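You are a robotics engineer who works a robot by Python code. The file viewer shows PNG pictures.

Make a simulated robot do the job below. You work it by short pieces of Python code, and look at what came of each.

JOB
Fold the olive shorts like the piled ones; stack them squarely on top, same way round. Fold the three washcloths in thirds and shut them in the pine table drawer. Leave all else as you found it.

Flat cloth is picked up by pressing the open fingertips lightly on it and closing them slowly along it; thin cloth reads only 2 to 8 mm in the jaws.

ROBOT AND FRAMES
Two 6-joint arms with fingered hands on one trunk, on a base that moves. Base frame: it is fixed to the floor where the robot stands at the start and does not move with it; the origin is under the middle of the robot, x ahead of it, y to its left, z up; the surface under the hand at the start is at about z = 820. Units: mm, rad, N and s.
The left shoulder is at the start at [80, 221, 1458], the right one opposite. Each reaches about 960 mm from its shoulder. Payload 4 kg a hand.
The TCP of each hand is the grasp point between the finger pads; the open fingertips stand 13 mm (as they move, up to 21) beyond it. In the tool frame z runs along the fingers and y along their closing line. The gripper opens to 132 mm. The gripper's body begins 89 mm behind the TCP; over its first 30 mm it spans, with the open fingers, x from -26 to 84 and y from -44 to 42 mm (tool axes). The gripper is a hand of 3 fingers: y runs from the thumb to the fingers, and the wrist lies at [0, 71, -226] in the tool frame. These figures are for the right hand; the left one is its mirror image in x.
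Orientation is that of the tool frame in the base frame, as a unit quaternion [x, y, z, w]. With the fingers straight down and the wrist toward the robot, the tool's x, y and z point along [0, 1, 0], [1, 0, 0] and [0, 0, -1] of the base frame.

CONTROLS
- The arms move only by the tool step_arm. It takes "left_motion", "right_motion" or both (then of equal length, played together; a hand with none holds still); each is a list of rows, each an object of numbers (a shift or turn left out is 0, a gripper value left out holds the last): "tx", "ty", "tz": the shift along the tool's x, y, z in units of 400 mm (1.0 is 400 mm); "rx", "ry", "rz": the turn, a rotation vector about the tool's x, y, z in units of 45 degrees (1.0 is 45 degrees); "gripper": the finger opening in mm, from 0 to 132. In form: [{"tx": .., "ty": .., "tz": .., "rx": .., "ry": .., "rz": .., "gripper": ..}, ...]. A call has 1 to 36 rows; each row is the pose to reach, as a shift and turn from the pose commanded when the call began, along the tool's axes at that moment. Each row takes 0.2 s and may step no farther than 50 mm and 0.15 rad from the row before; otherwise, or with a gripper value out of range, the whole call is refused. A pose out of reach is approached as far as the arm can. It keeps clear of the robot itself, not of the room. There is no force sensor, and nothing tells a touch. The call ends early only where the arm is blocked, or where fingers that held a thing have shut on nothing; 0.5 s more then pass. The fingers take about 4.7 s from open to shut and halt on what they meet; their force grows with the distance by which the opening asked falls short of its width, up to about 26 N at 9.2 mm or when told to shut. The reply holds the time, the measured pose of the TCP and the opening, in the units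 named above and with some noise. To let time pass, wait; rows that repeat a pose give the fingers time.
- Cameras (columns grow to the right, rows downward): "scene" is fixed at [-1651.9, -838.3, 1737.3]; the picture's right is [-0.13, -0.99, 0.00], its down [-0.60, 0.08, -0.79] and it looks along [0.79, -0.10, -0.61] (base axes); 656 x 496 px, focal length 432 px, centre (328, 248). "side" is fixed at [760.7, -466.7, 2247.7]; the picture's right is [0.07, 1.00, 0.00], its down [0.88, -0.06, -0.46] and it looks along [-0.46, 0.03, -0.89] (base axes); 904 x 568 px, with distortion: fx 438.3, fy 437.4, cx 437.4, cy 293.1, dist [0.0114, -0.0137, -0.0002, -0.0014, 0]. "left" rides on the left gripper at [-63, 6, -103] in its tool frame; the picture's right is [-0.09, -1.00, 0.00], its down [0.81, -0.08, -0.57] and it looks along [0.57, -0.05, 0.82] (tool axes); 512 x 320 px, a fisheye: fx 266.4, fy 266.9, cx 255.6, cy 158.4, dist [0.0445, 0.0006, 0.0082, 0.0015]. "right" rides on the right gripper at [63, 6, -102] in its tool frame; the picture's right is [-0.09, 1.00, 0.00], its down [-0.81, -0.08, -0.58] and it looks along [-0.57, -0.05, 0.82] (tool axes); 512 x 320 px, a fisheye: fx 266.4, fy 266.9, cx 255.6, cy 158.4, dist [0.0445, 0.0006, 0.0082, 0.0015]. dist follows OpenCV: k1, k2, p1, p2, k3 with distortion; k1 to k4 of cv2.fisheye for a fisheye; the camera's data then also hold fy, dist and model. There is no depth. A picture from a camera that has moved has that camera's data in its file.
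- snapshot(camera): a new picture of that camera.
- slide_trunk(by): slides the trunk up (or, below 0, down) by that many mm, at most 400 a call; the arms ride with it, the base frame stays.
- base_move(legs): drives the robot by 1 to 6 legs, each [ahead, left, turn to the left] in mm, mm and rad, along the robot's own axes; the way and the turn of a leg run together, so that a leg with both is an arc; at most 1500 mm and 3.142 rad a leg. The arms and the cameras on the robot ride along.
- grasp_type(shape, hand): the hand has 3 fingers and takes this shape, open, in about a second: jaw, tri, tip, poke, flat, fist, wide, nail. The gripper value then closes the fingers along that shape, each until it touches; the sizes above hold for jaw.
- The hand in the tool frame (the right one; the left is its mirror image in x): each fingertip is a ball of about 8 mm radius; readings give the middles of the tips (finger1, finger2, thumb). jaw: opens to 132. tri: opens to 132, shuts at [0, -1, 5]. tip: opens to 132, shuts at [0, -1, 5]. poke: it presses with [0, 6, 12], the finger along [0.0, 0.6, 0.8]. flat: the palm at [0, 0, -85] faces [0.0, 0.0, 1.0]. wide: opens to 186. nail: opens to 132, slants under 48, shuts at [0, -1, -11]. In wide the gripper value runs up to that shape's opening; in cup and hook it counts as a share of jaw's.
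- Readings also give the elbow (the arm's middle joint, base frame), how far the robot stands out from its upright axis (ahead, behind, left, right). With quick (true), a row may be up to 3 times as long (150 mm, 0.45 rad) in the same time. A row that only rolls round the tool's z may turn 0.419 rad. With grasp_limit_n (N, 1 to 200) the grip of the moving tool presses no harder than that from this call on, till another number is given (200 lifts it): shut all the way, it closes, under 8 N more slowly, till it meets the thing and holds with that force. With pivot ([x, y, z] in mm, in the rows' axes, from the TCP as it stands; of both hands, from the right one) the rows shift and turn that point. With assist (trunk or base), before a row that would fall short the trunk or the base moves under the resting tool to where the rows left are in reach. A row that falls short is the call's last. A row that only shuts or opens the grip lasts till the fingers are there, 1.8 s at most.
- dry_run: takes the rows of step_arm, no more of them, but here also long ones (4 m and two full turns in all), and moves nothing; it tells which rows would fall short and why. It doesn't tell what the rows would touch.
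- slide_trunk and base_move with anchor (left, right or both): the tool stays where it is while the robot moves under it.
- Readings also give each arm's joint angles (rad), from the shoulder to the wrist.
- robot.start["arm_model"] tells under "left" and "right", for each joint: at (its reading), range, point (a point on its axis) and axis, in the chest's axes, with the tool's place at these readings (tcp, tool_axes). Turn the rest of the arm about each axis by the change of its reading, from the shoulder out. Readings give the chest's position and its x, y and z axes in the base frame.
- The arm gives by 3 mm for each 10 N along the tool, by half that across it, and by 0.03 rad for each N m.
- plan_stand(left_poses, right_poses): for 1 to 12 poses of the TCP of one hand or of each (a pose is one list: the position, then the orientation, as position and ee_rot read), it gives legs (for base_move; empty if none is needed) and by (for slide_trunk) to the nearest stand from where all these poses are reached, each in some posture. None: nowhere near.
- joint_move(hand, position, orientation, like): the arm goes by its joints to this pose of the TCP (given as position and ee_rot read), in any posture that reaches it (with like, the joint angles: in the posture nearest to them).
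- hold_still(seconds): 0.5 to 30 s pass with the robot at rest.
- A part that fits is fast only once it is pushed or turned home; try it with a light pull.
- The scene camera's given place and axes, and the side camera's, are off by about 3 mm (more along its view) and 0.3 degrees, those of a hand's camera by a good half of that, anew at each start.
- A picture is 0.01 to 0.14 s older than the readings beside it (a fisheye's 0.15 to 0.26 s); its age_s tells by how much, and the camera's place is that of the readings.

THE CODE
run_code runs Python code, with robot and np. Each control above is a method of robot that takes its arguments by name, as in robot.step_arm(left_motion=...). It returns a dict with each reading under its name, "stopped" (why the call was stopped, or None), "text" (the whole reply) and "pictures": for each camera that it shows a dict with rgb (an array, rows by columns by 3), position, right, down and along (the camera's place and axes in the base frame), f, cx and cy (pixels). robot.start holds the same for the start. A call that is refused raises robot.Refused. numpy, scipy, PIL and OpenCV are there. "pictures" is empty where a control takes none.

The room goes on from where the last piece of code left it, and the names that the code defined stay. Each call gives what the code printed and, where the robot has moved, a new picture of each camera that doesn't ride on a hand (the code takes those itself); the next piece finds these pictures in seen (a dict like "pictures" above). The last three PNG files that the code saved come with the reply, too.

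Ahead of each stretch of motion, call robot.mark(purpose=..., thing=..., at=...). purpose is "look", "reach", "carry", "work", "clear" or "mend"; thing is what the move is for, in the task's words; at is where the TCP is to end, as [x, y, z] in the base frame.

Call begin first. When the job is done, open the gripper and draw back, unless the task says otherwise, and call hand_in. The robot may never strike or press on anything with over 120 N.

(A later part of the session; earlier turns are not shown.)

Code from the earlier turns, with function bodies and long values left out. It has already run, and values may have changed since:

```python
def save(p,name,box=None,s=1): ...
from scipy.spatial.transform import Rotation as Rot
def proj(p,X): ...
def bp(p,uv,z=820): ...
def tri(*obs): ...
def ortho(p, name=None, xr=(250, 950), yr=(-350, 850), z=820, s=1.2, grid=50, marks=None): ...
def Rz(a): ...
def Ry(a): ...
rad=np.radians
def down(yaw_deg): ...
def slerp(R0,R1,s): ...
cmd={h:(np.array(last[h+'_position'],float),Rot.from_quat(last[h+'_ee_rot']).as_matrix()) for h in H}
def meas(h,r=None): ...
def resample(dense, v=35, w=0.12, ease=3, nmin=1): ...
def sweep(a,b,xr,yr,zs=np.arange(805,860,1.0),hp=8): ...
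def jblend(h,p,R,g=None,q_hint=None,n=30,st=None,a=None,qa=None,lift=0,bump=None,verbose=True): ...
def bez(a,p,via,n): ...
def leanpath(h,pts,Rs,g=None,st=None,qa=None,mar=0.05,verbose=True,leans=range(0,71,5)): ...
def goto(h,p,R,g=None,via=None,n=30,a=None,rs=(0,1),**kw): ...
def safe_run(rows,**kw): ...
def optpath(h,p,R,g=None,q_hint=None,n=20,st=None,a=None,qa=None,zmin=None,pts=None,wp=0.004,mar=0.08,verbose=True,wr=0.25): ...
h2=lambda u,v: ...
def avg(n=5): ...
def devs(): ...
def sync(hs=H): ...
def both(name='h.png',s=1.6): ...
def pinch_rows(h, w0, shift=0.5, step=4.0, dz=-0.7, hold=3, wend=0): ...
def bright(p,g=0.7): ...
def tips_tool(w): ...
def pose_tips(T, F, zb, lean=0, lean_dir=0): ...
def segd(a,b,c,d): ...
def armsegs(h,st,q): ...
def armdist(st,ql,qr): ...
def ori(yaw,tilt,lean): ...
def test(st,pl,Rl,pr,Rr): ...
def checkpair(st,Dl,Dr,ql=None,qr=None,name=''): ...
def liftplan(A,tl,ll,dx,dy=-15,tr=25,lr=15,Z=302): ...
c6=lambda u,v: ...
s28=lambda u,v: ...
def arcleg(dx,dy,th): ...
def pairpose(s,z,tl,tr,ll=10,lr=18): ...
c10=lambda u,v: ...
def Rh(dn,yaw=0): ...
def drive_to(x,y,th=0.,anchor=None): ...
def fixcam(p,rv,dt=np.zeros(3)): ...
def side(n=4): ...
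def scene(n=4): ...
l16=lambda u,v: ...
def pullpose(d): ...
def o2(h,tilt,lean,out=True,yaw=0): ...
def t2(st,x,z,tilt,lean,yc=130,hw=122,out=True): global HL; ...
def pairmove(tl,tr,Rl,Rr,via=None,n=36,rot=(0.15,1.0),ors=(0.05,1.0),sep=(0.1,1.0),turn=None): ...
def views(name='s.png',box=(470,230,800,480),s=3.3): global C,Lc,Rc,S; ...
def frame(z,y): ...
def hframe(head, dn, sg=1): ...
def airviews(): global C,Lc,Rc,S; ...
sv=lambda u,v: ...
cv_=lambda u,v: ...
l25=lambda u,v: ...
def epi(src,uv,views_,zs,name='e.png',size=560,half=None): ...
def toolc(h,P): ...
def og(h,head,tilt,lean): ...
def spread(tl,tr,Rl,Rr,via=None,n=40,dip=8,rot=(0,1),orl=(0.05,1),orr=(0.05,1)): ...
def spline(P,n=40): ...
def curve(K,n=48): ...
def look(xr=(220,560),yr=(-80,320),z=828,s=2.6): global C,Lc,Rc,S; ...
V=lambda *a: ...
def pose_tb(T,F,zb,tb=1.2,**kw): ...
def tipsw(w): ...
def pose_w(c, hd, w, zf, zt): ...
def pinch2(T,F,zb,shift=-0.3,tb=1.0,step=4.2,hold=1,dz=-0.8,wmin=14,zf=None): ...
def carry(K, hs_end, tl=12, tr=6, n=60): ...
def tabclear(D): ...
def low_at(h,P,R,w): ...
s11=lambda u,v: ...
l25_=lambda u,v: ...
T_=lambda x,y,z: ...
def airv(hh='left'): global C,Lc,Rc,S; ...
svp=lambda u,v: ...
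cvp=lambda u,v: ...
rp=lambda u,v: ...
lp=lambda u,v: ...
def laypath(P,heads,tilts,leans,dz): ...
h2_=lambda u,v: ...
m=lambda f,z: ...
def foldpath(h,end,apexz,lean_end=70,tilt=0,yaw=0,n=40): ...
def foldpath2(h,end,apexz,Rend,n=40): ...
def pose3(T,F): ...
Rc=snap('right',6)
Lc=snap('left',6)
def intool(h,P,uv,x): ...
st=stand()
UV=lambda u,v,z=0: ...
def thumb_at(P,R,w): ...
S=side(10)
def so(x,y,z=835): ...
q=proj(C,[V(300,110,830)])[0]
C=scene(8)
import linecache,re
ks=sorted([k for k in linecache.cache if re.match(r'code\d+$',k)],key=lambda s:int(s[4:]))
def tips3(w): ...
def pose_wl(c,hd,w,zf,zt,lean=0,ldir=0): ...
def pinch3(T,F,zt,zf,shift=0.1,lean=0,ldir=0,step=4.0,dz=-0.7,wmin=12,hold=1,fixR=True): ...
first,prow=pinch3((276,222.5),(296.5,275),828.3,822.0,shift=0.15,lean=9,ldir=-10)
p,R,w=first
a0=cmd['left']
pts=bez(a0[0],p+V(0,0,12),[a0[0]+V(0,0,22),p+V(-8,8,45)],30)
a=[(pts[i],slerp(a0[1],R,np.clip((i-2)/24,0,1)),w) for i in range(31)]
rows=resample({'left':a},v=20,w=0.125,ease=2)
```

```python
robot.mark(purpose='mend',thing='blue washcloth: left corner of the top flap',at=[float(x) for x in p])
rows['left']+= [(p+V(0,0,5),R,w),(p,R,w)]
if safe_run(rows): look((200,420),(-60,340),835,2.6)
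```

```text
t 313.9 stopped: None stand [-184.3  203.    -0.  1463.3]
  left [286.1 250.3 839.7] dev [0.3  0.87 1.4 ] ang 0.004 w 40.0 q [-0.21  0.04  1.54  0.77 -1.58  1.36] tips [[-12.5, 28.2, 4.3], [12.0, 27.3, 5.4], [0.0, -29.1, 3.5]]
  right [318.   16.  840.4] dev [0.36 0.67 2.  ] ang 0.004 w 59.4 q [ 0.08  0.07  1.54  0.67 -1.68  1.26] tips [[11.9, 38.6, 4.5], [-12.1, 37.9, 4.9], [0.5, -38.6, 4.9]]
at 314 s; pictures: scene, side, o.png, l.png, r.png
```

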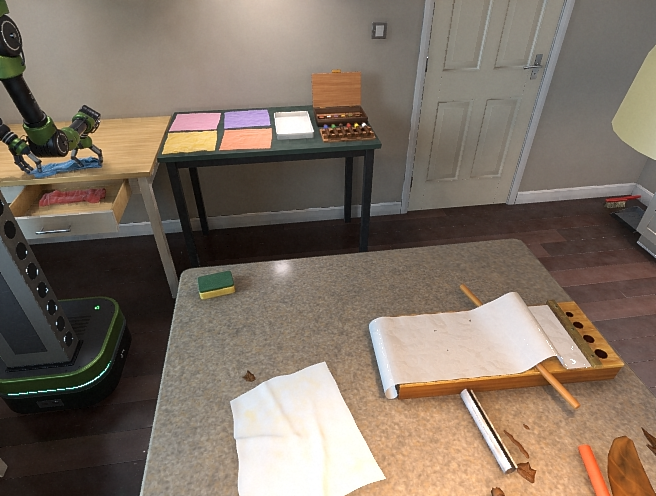

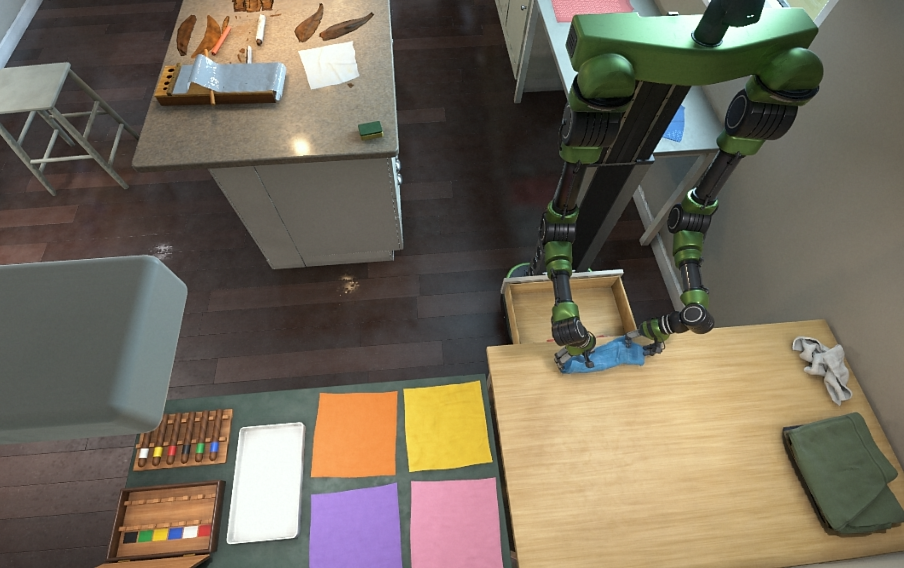

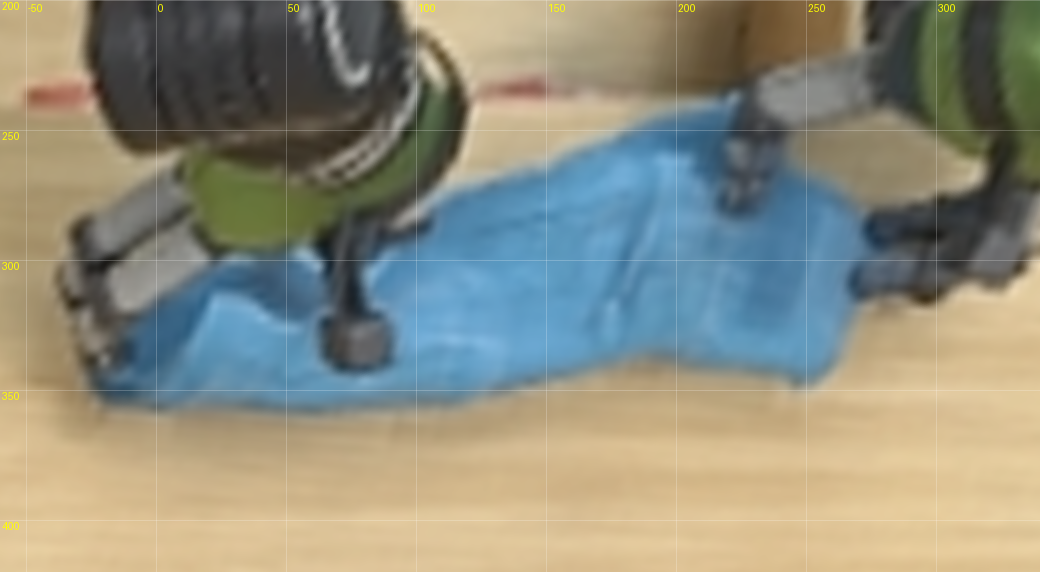

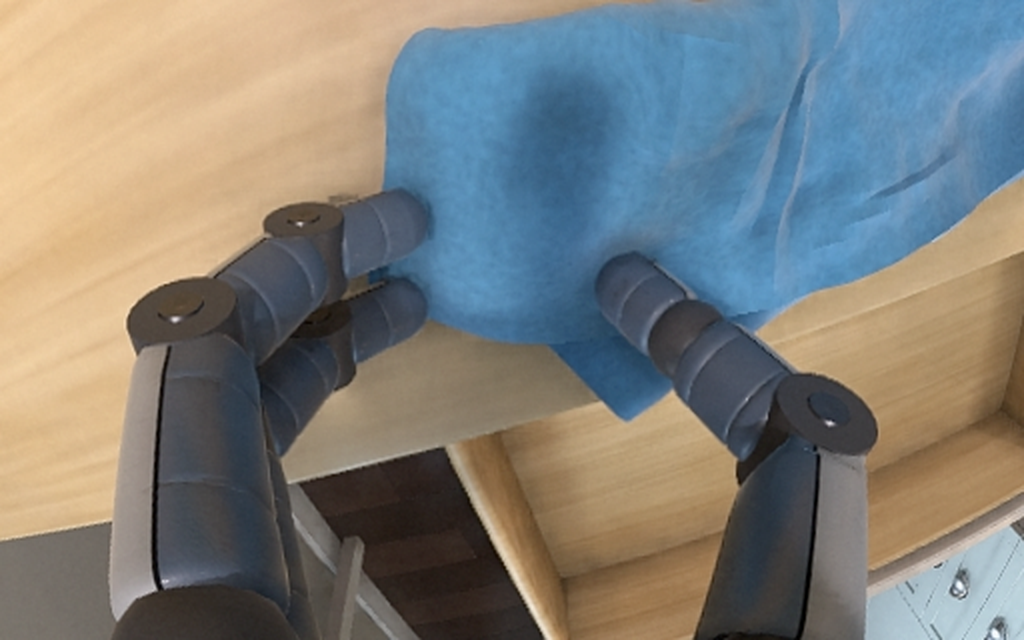

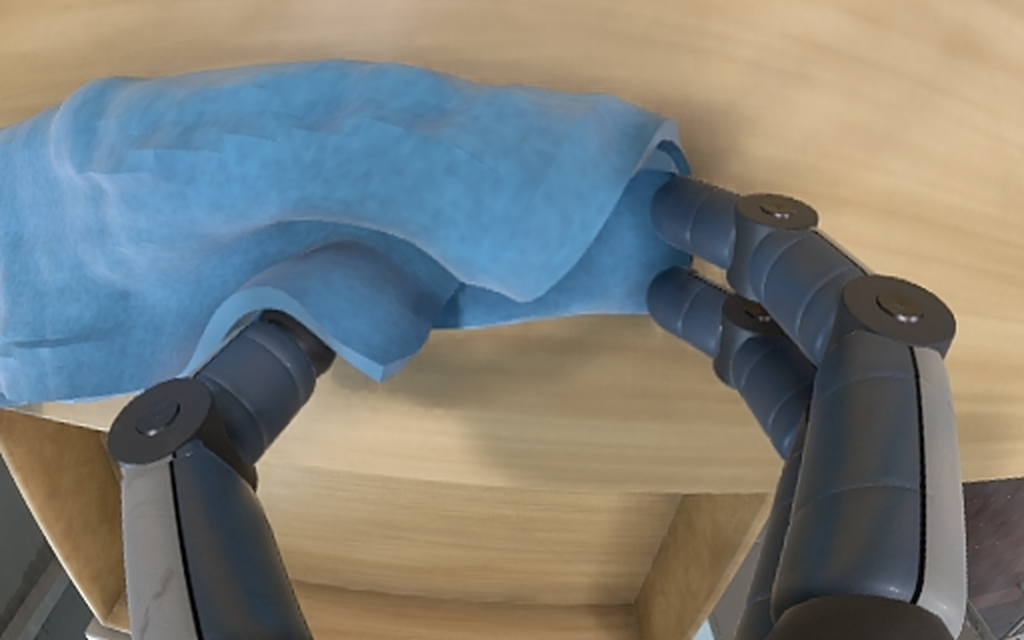

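```python
first,prow=pinch3((276,222.5),(296.5,275),828.5,822.0,shift=0.15,lean=9,ldir=-10,dz=0.0)
if safe_run({'left':prow}): look((200,420),(-60,340),835,2.6)
```

```text
t 316.4 stopped: None stand [-184.4  203.    -0.  1463.3]
  left [288.1 254.3 837. ] dev [0.48 1.15 0.79] ang 0.001 w 10.9 q [-0.18  0.05  1.52  0.79 -1.58  1.34] tips [[-11.3, 7.7, 2.8], [11.1, 9.3, 2.7], [0.0, -6.6, 0.0]]
  right [318.1  16.  840.2] dev [0.46 0.67 1.8 ] ang 0.004 w 59.9 q [ 0.08  0.07  1.54  0.67 -1.68  1.26] tips [[11.9, 38.6, 4.5], [-12.1, 37.9, 4.9], [0.3, -38.1, 3.9]]
at 316 s; pictures: scene, side, o.png, l.png, r.png
```

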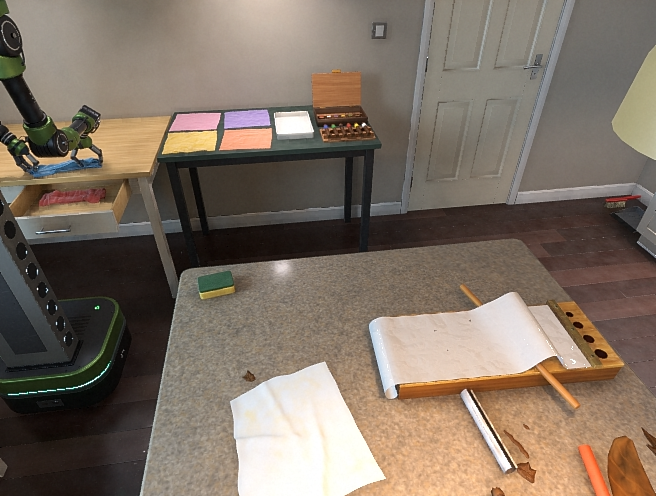

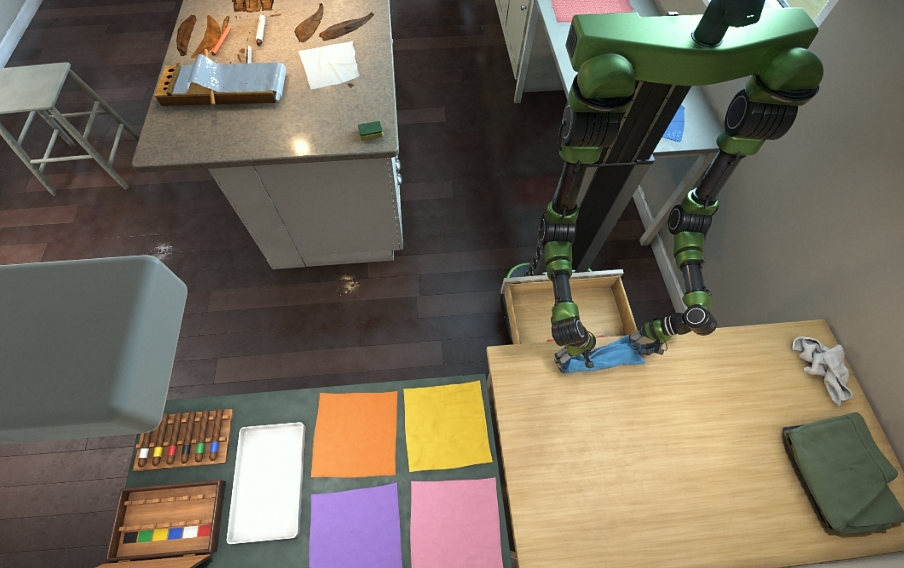

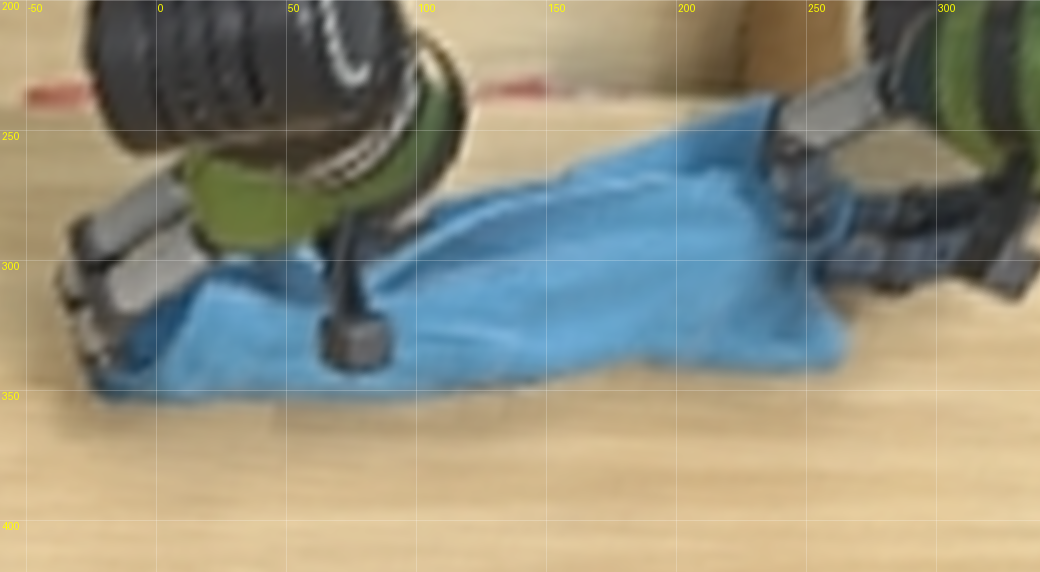

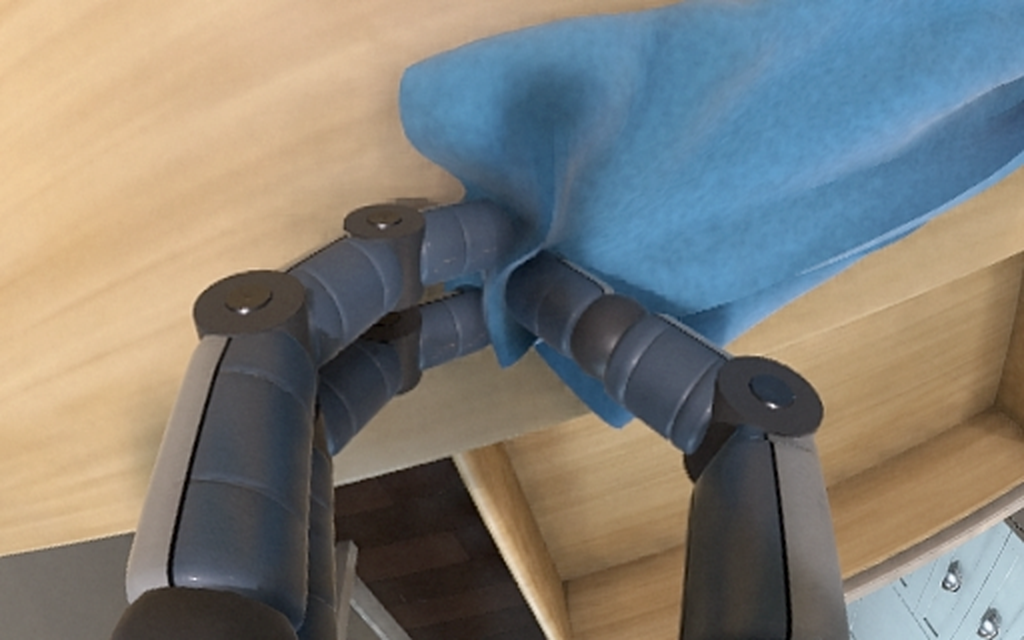

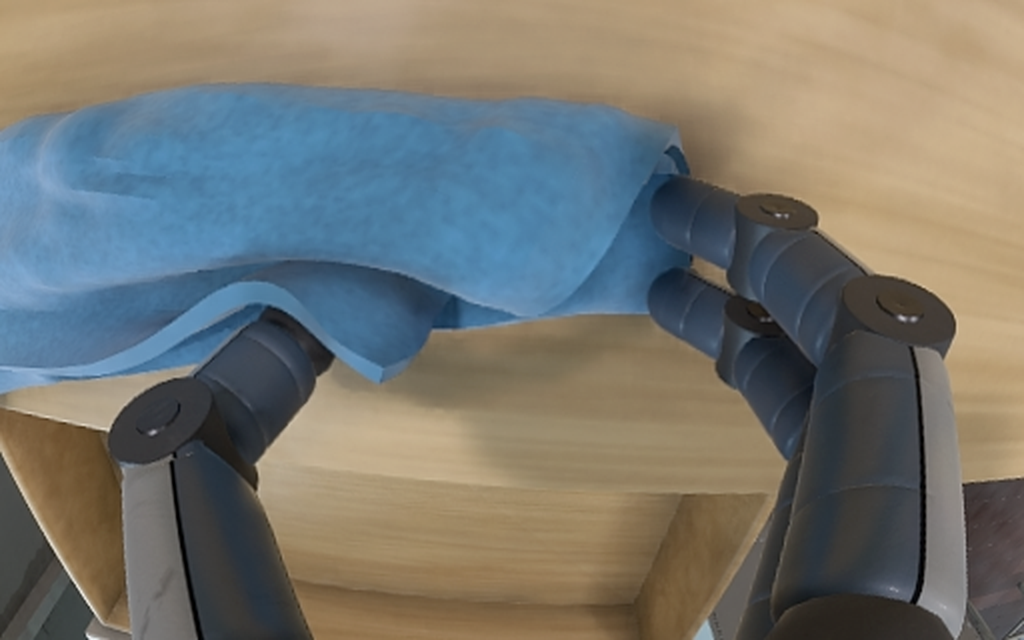

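```python
pl0,Rl0=cmd['left']; pr0,Rr0=cmd['right']
Rl1=Rz(rad(22))@Rl0
Dl=[(p_,slerp(Rl0,Rl1,i/30),None) for i,p_ in enumerate(bez(pl0,V(276,214,856),[pl0+V(0,0,18),V(280,230,858)],30))]
th0=pr0+Rr0@tipsw(60)[1]; print(th0)
Rr1=Rz(rad(18))@og('right',95,-7,8)
Kt=[tuple(th0),tuple(th0+V(-2,1,12)),tuple(th0+V(-22,10,15)),tuple(th0+V(-44,22,19)),tuple(th0+V(-50,34,42))]
Dr=[]
for i,k in enumerate(curve(Kt,30)):
    R_=slerp(Rr0,Rr1,min(1,i/9)); Dr.append((thumb_at(k,R_,60),R_,None))
ql,qr,ok=checkpair(st,Dl,Dr)
robot.mark(purpose='mend',thing='blue washcloth: right corner of the top flap',at=[float(x) for x in Dr[-1][0]])
rows=resample({'left':Dl,'right':Dr},v=14,w=0.1,ease=2); print(len(rows['left']))
if ok and safe_run(rows): look((200,420),(-60,340),835,2.6)
```

```text
[309.68  52.82 833.  ]
 errL 0.000 errR 0.000 marL [1.53 1.09 0.86 2.07 0.42 1.22] marR [1.79 1.06 0.71 2.19 0.3  1.55] dist 166
8
t 318.7 stopped: None stand [-184.4  203.    -0.  1463.2]
  left [276.3 215.2 855.8] dev [ 0.3  1.2 -0.2] ang 0.004 w 10.4 q [-0.33 -0.05  1.69  0.71 -1.26  1.77] tips [[-12.4, 7.0, 2.9], [11.1, 9.3, 2.7], [0.0, -6.6, 0.0]]
  right [266.5  50.5 882.7] dev [-0.49  0.82 -0.39] ang 0.005 w 60.5 q [-0.05 -0.09  1.84  0.61 -1.71  1.44] tips [[11.9, 38.6, 4.5], [-12.1, 37.9, 4.9], [0.1, -38.7, 5.0]]
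at 319 s; pictures: scene, side, o.png, l.png, r.png
```

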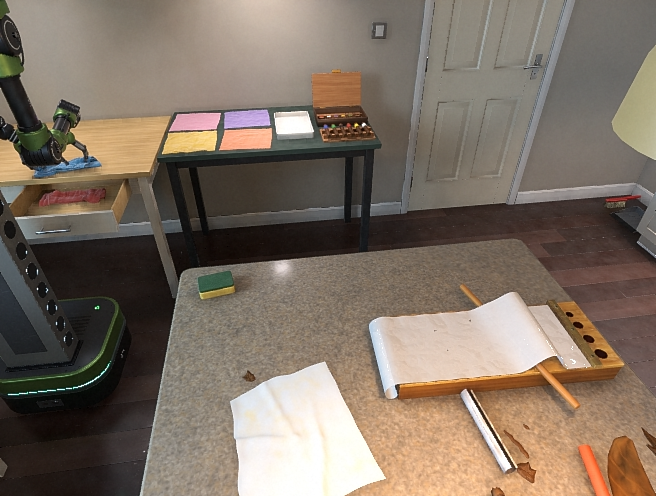

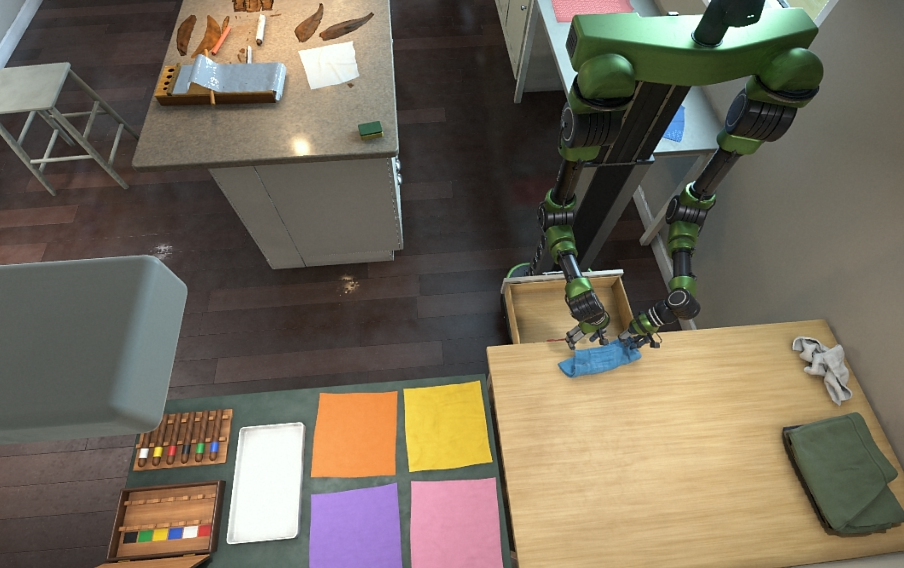

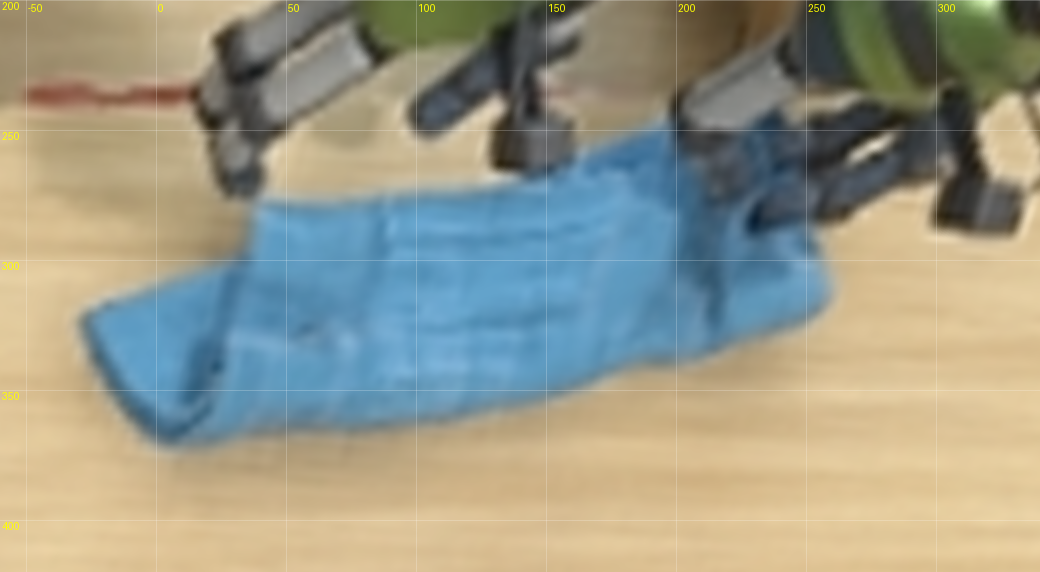

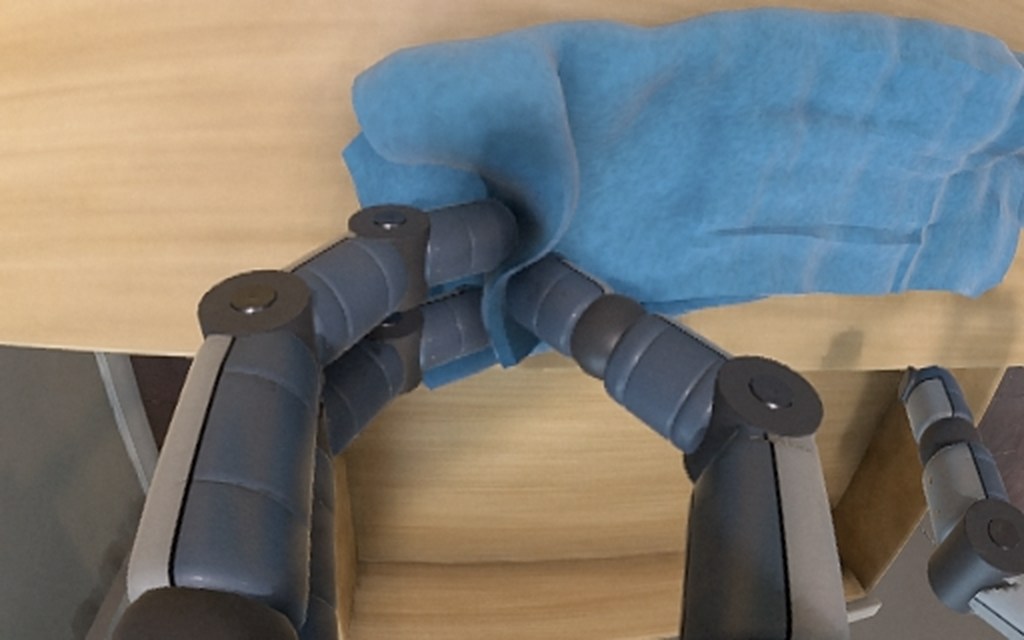

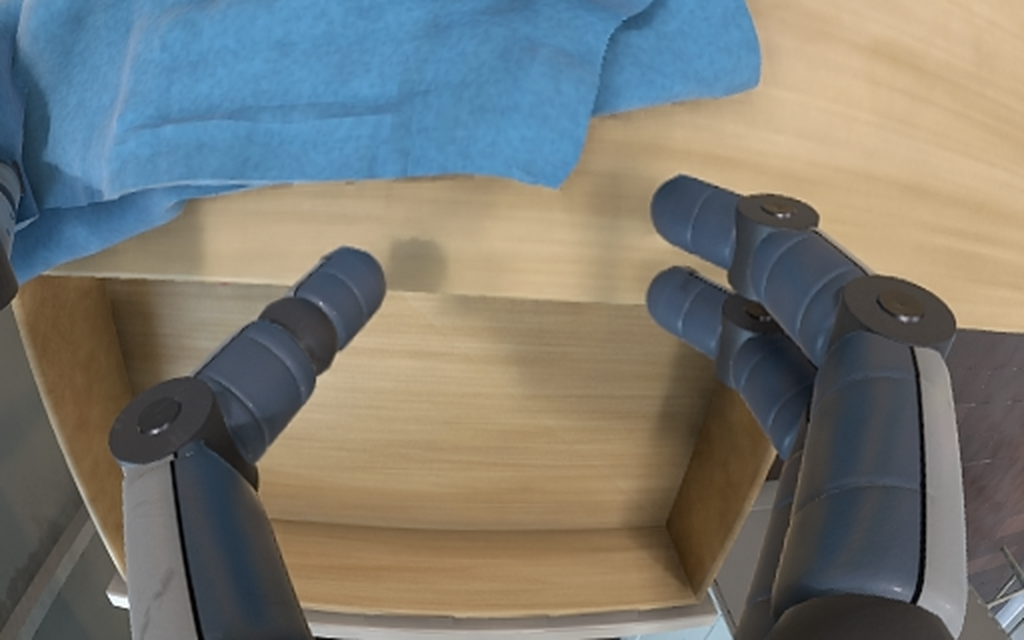

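```python
print('corner',tri((Rc,h2_(558,187)),(Lc,h2_(976,296)),(S,so(278,39))))
print('hem',tri((Rc,h2_(470,177)),(Lc,h2_(950,292))))
print('hem2',tri((Rc,h2_(385,180)),(Lc,h2_(893,293))))
for nm,uv in (('corner',(558,187)),('hem a',(470,177)),('hem b',(385,180)),('hem c',(250,187)),('side a',(590,120)),('side b',(610,35)),('f1 a',(595,117)),('f1 end',(760,88))):
    print(nm,[bp(Rc,h2_(*uv),z).round().tolist() for z in (828,836,844)])
C=scene(8); save(bright(C,.85),'c.png',(int(q[0])-50,int(q[1])-30,int(q[0])+50,int(q[1])+25),10)
ortho(bright(Rc,.85),'o.png',(230,380),(-50,200),z=836,s=4)
```

```text
corner (array([280.31,  36.15, 841.18]), [1.6515249207500824, 1.2303499784034275, 0.6351601051873207])
hem (array([282.09,  61.47, 846.12]), [0.8495702279115392, 0.8495702279115168])
hem2 (array([278.08,  85.76, 841.4 ]), [1.1387527172993124, 1.138752717299392])
corner [[279.0, 33.0, 828.0], [281.0, 34.0, 836.0], [282.0, 36.0, 844.0]]
hem a [[279.0, 61.0, 828.0], [281.0, 61.0, 836.0], [283.0, 61.0, 844.0]]
hem b [[276.0, 87.0, 828.0], [278.0, 86.0, 836.0], [280.0, 85.0, 844.0]]
hem c [[272.0, 132.0, 828.0], [274.0, 129.0, 836.0], [276.0, 126.0, 844.0]]
side a [[302.0, 26.0, 828.0], [302.0, 28.0, 836.0], [303.0, 30.0, 844.0]]
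side b [[329.0, 23.0, 828.0], [328.0, 25.0, 836.0], [327.0, 28.0, 844.0]]
f1 a [[303.0, 24.0, 828.0], [303.0, 26.0, 836.0], [304.0, 28.0, 844.0]]
f1 end [[323.0, -31.0, 828.0], [322.0, -26.0, 836.0], [322.0, -22.0, 844.0]]
at 319 s; pictures: c.png, o.png
```

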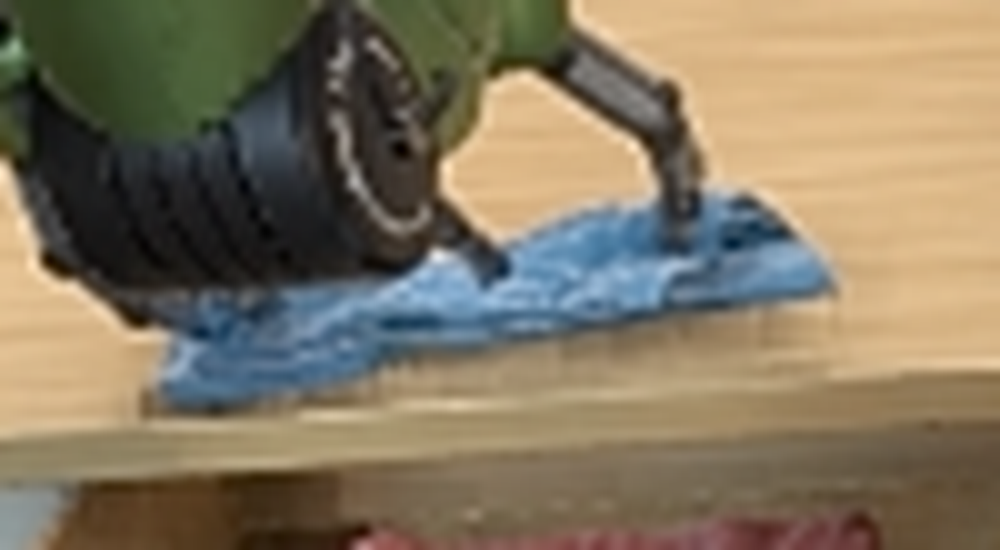

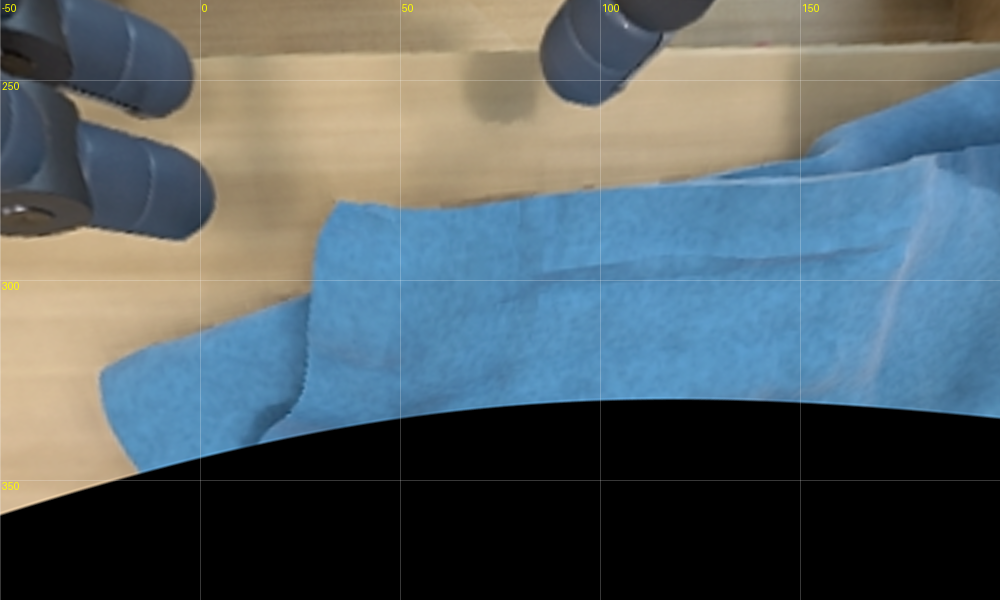

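```python
ws=36
Rs=Rz(rad(8))@Ry(-rad(47))@down(0)
Ks=[(256,46,832),(268,48,830.3),(279,50,830.6),(287,51,838),(295,52,844),(305,53,846.5)]
Ps=[thumb_at(k,Rs,ws) for k in curve(Ks,50)]
print(Ps[0],Ps[-1],min(k[2] for k in curve(Ks,50)))
a0=cmd['right']
pts=bez(a0[0],Ps[0],[a0[0]+V(-8,0,6),Ps[0]+V(-22,-3,22)],40)
a=[(pts[i],slerp(a0[1],Rs,min(1,i/34)),ws) for i in range(41)]
ql,qr,ok=checkpair(st,[cmd['left']+(None,)]*41,a); print(qr)
sc=[(p_,Rs,ws) for p_ in Ps]
checkpair(st,[cmd['left']+(None,)]*51,sc,ql,qr)
rows=resample({'right':a},v=20,w=0.13,ease=2); print(len(rows['right']))
for i,r in enumerate(rows['right']): 
    t=r[0]+tips3(max(ws,60-5.6*i))@r[1].T; print(t[np.argmin(t[:,2])].round(),(r[0]+r[1]@V(63,6,-102)).round())
```

```text
[271.51  48.18 853.63] [320.51  55.18 868.13] 829.7183014354067
 errL 0.000 errR 0.001 marL [1.53 1.09 0.86 2.16 0.74 1.22] marR [1.66 0.81 0.59 2.25 0.25 1.55] dist 164
[-0.2  -0.32  1.9  -0.01 -1.46  0.06]
 errL 0.000 errR 0.000 marL [1.53 1.09 0.86 2.16 0.74 1.22] marR [1.67 0.83 0.67 2.86 0.48 2.95] dist 163
14
[257.  86. 875.] [307.  70. 994.]
[253.  82. 874.] [298.  79. 996.]
[250.  77. 873.] [288.  87. 996.]
[247.  73. 872.] [277.  94. 994.]
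[245.  68. 870.] [265. 100. 992.]
[243.  65. 868.] [254. 105. 988.]
[242.  62. 865.] [242. 108. 983.]
[241.  59. 861.] [230. 110. 977.]
[240.  56. 858.] [219. 110. 970.]
[241.  53. 854.] [209. 109. 963.]
[243.  50. 850.] [199. 107. 954.]
[245.  47. 845.] [191. 104. 945.]
[250.  45. 839.] [186. 100. 935.]
[256.  46. 832.] [193. 101. 928.]
at 319 s; pictures: none, as the robot has not moved
```

```python
rows=resample({'right':a+sc[1:21]},v=18,w=0.13,ease=2)
if safe_run(rows): look((200,420),(-60,340),835,2.6)
```

```text
t 322.3 stopped: None stand [-184.3  203.    -0.  1463.2]
  left [276.3 215.2 855.6] dev [ 0.3  1.2 -0.4] ang 0.004 w 10.4 q [-0.33 -0.04  1.68  0.71 -1.26  1.77] tips [[-12.4, 7.0, 2.9], [11.1, 9.3, 2.7], [0.0, -6.6, 0.0]]
  right [294.4  52.8 852.2] dev [-0.11  0.62 -0.03] ang 0.002 w 35.8 q [-0.19 -0.24  1.83 -0.01 -1.47  0.05] tips [[12.2, 25.9, 4.4], [-11.8, 26.9, 4.7], [-0.2, -27.6, 4.0]]
at 322 s; pictures: scene, side, o.png, l.png, r.png
```

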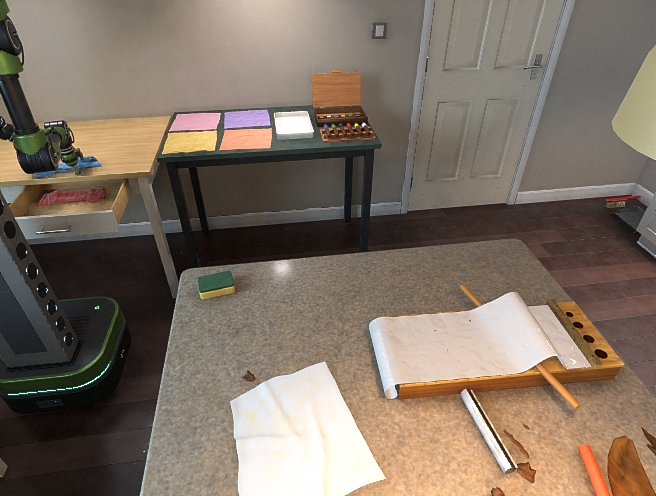

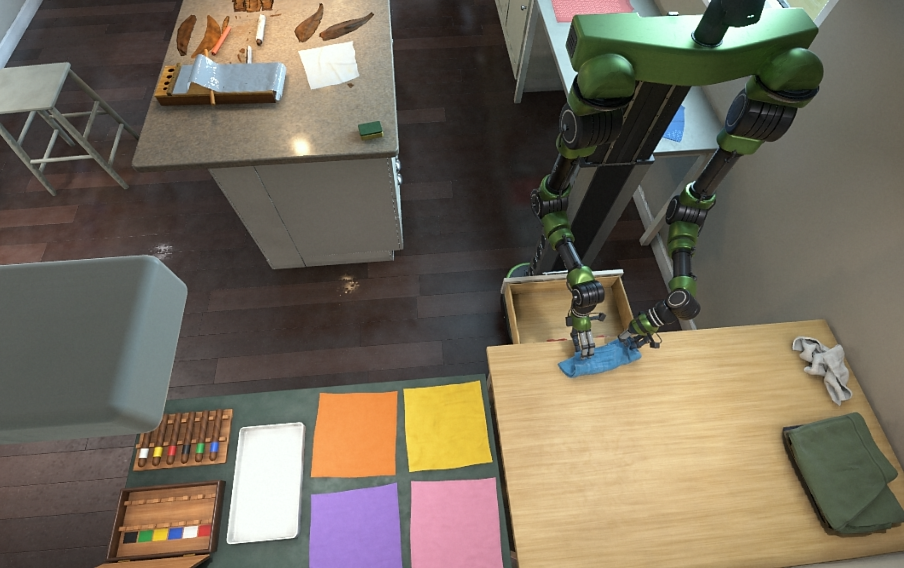

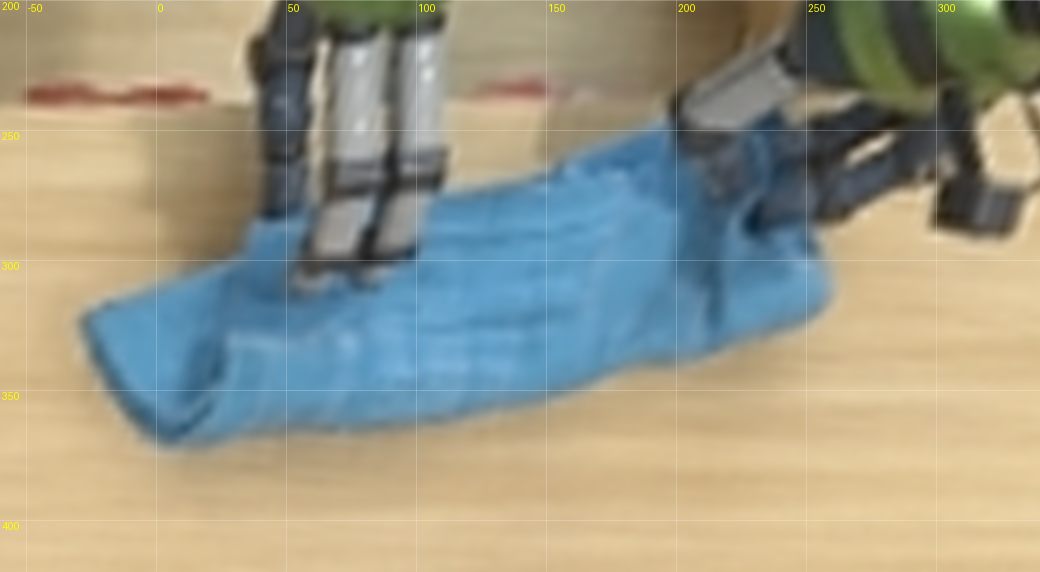

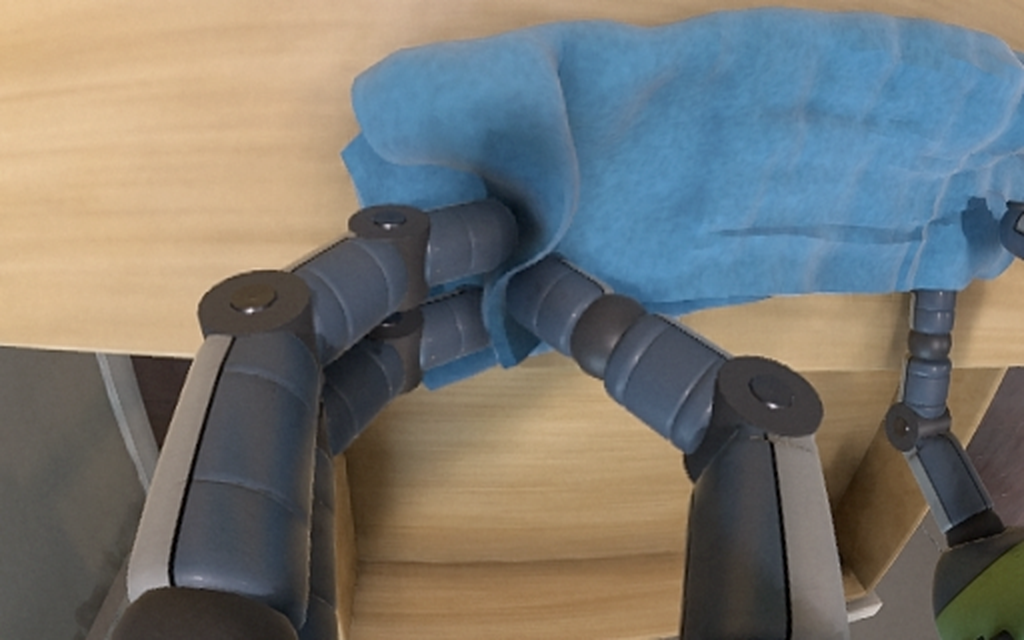

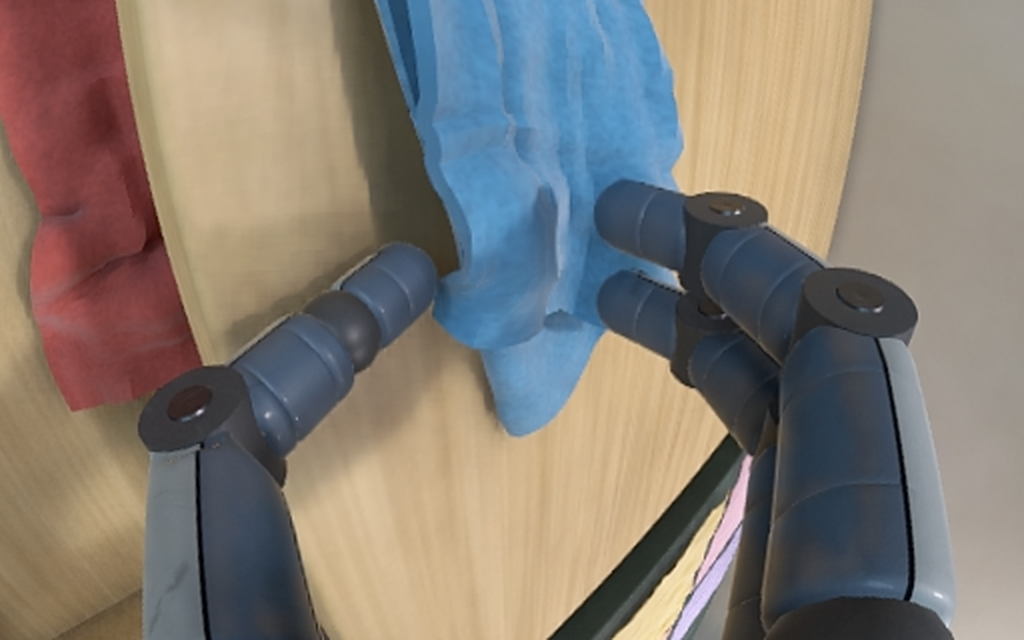

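```python
t0=cmd['right'][0]+Rs@tipsw(ws)[1]
Ks=[tuple(t0),(279,56,830.2),(283,59,831.5),(288,58,839),(296,56,845),(307,55,846.5)]
sc=[(thumb_at(k,Rs,ws),Rs,None) for k in curve(Ks,50)]
rows=resample({'right':sc},v=8,w=0.13,ease=1); print(len(rows['right']))
if safe_run(rows): look((200,420),(-60,340),835,2.6)
```

```text
6
t 324.0 stopped: None stand [-184.4  203.    -0.  1463.2]
  left [276.4 215.2 855.4] dev [ 0.4  1.2 -0.6] ang 0.004 w 10.4 q [-0.33 -0.04  1.68  0.71 -1.26  1.77] tips [[-12.4, 7.0, 2.9], [11.1, 9.3, 2.7], [0.0, -6.6, 0.0]]
  right [322.   57.5 868.4] dev [-0.51  0.32  0.27] ang 0.002 w 35.8 q [-0.19 -0.17  1.82 -0.01 -1.52  0.05] tips [[12.2, 25.9, 4.4], [-11.8, 26.9, 4.7], [-0.2, -27.6, 4.0]]
at 324 s; pictures: scene, side, o.png, l.png, r.png
```

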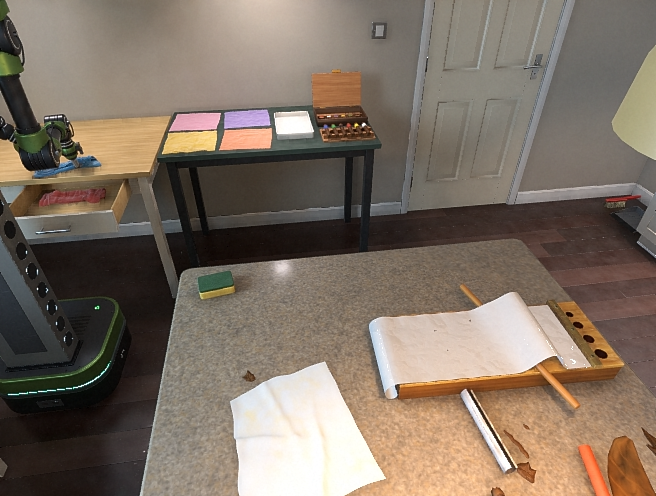

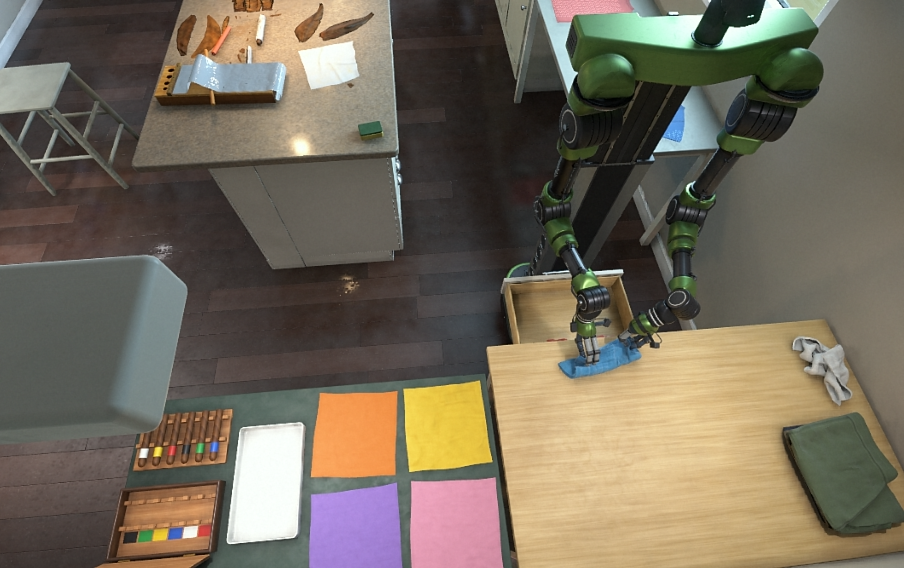

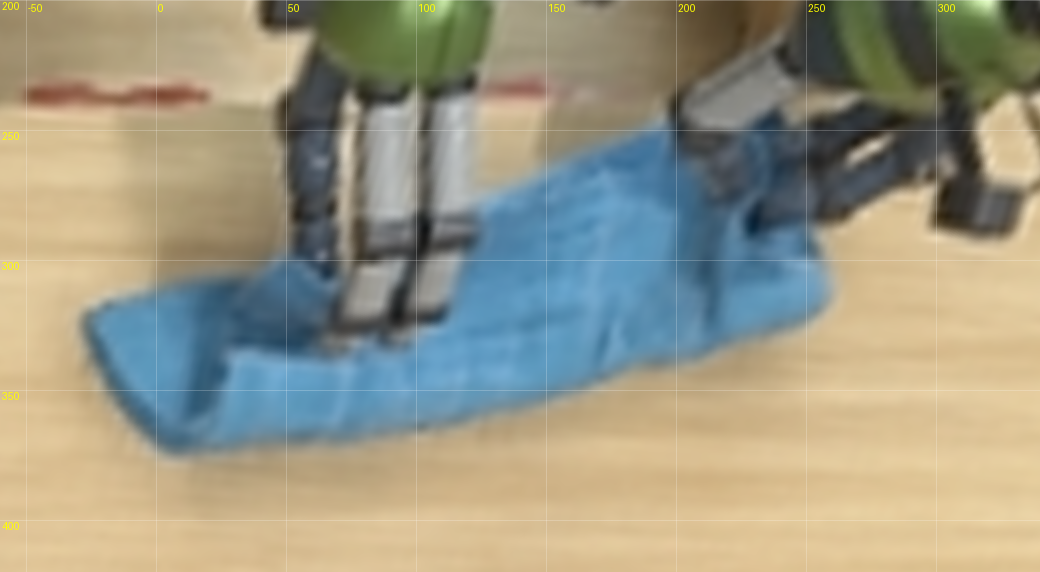

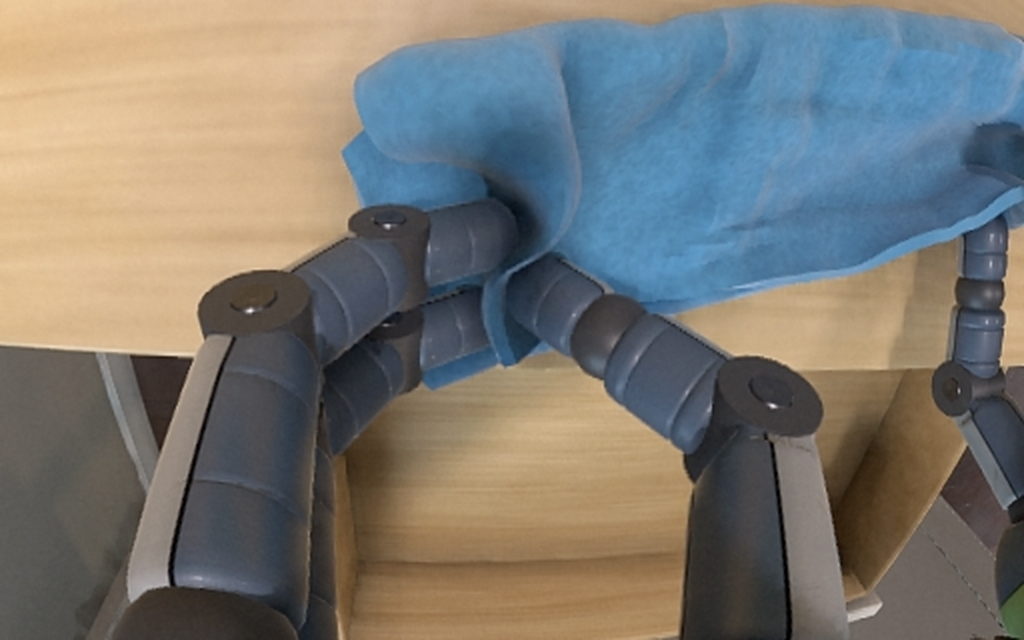

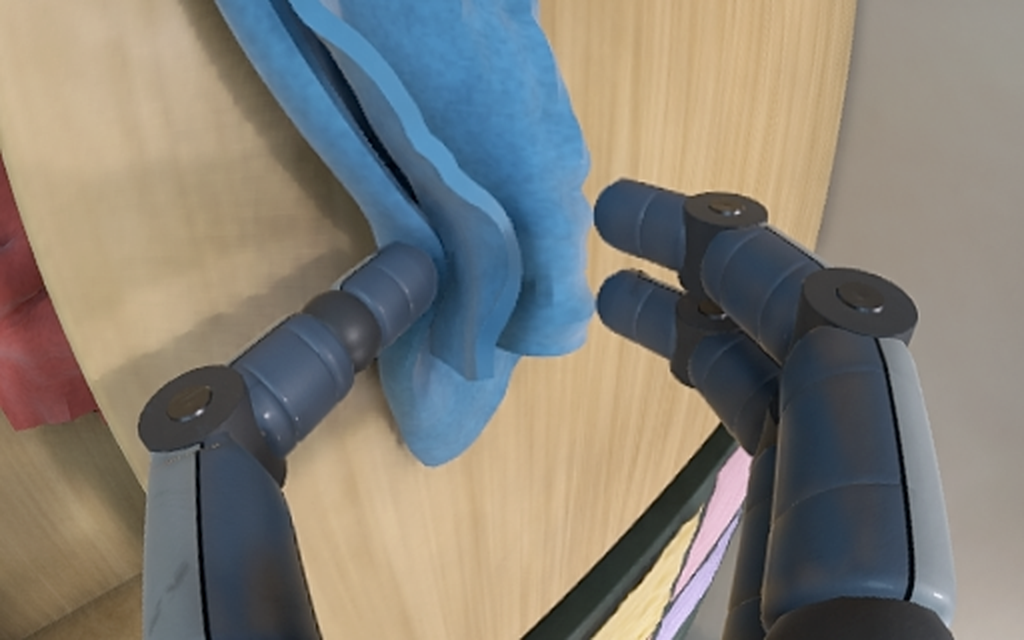

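```python
pR,RR=meas('right')
for uv in ((490,378),(500,335),(520,280),(512,225),(470,185),(440,150)):
    print(uv,[intool('right',Rc,h2_(*uv),x).round().tolist() for x in (-24,-12,0,12,24)])
for uv in ((1015,192),(990,205),(960,228),(920,240)):
    print(uv,[intool('right',Lc,h2_(*uv),x).round().tolist() for x in (-24,-12,0,12,24)])
print([intool('right',S,so(299,50),x).round().tolist() for x in (-24,-12,0)])
```

```text
(490, 378) [[-24.0, -7.0, -3.0], [-12.0, -5.0, -17.0], [0.0, -3.0, -31.0], [12.0, -2.0, -44.0], [24.0, 0.0, -58.0]]
(500, 335) [[-24.0, -5.0, 14.0], [-12.0, -3.0, -2.0], [0.0, -2.0, -18.0], [12.0, -0.0, -34.0], [24.0, 1.0, -50.0]]
(520, 280) [[-24.0, 1.0, 42.0], [-12.0, 2.0, 22.0], [0.0, 3.0, 3.0], [12.0, 3.0, -17.0], [24.0, 4.0, -37.0]]
(512, 225) [[-24.0, -1.0, 83.0], [-12.0, -0.0, 58.0], [0.0, 1.0, 32.0], [12.0, 2.0, 7.0], [24.0, 3.0, -19.0]]
(470, 185) [[-24.0, -21.0, 131.0], [-12.0, -17.0, 99.0], [0.0, -13.0, 67.0], [12.0, -10.0, 35.0], [24.0, -6.0, 3.0]]
(440, 150) [[-24.0, -43.0, 194.0], [-12.0, -36.0, 153.0], [0.0, -29.0, 113.0], [12.0, -23.0, 72.0], [24.0, -16.0, 31.0]]
(1015, 192) [[-24.0, -24.0, 16.0], [-12.0, -18.0, 12.0], [0.0, -11.0, 8.0], [12.0, -4.0, 4.0], [24.0, 3.0, 0.0]]
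(990, 205) [[-24.0, -37.0, 17.0], [-12.0, -30.0, 13.0], [0.0, -22.0, 9.0], [12.0, -14.0, 5.0], [24.0, -6.0, 1.0]]
(960, 228) [[-24.0, -55.0, 16.0], [-12.0, -46.0, 12.0], [0.0, -38.0, 8.0], [12.0, -29.0, 4.0], [24.0, -20.0, -0.0]]
(920, 240) [[-24.0, -79.0, 21.0], [-12.0, -68.0, 16.0], [0.0, -58.0, 12.0], [12.0, -48.0, 8.0], [24.0, -38.0, 4.0]]
[[-24.0, 4.0, -18.0], [-12.0, -23.0, -4.0], [0.0, -50.0, 10.0]]
at 324 s; pictures: none, as the robot has not moved
```

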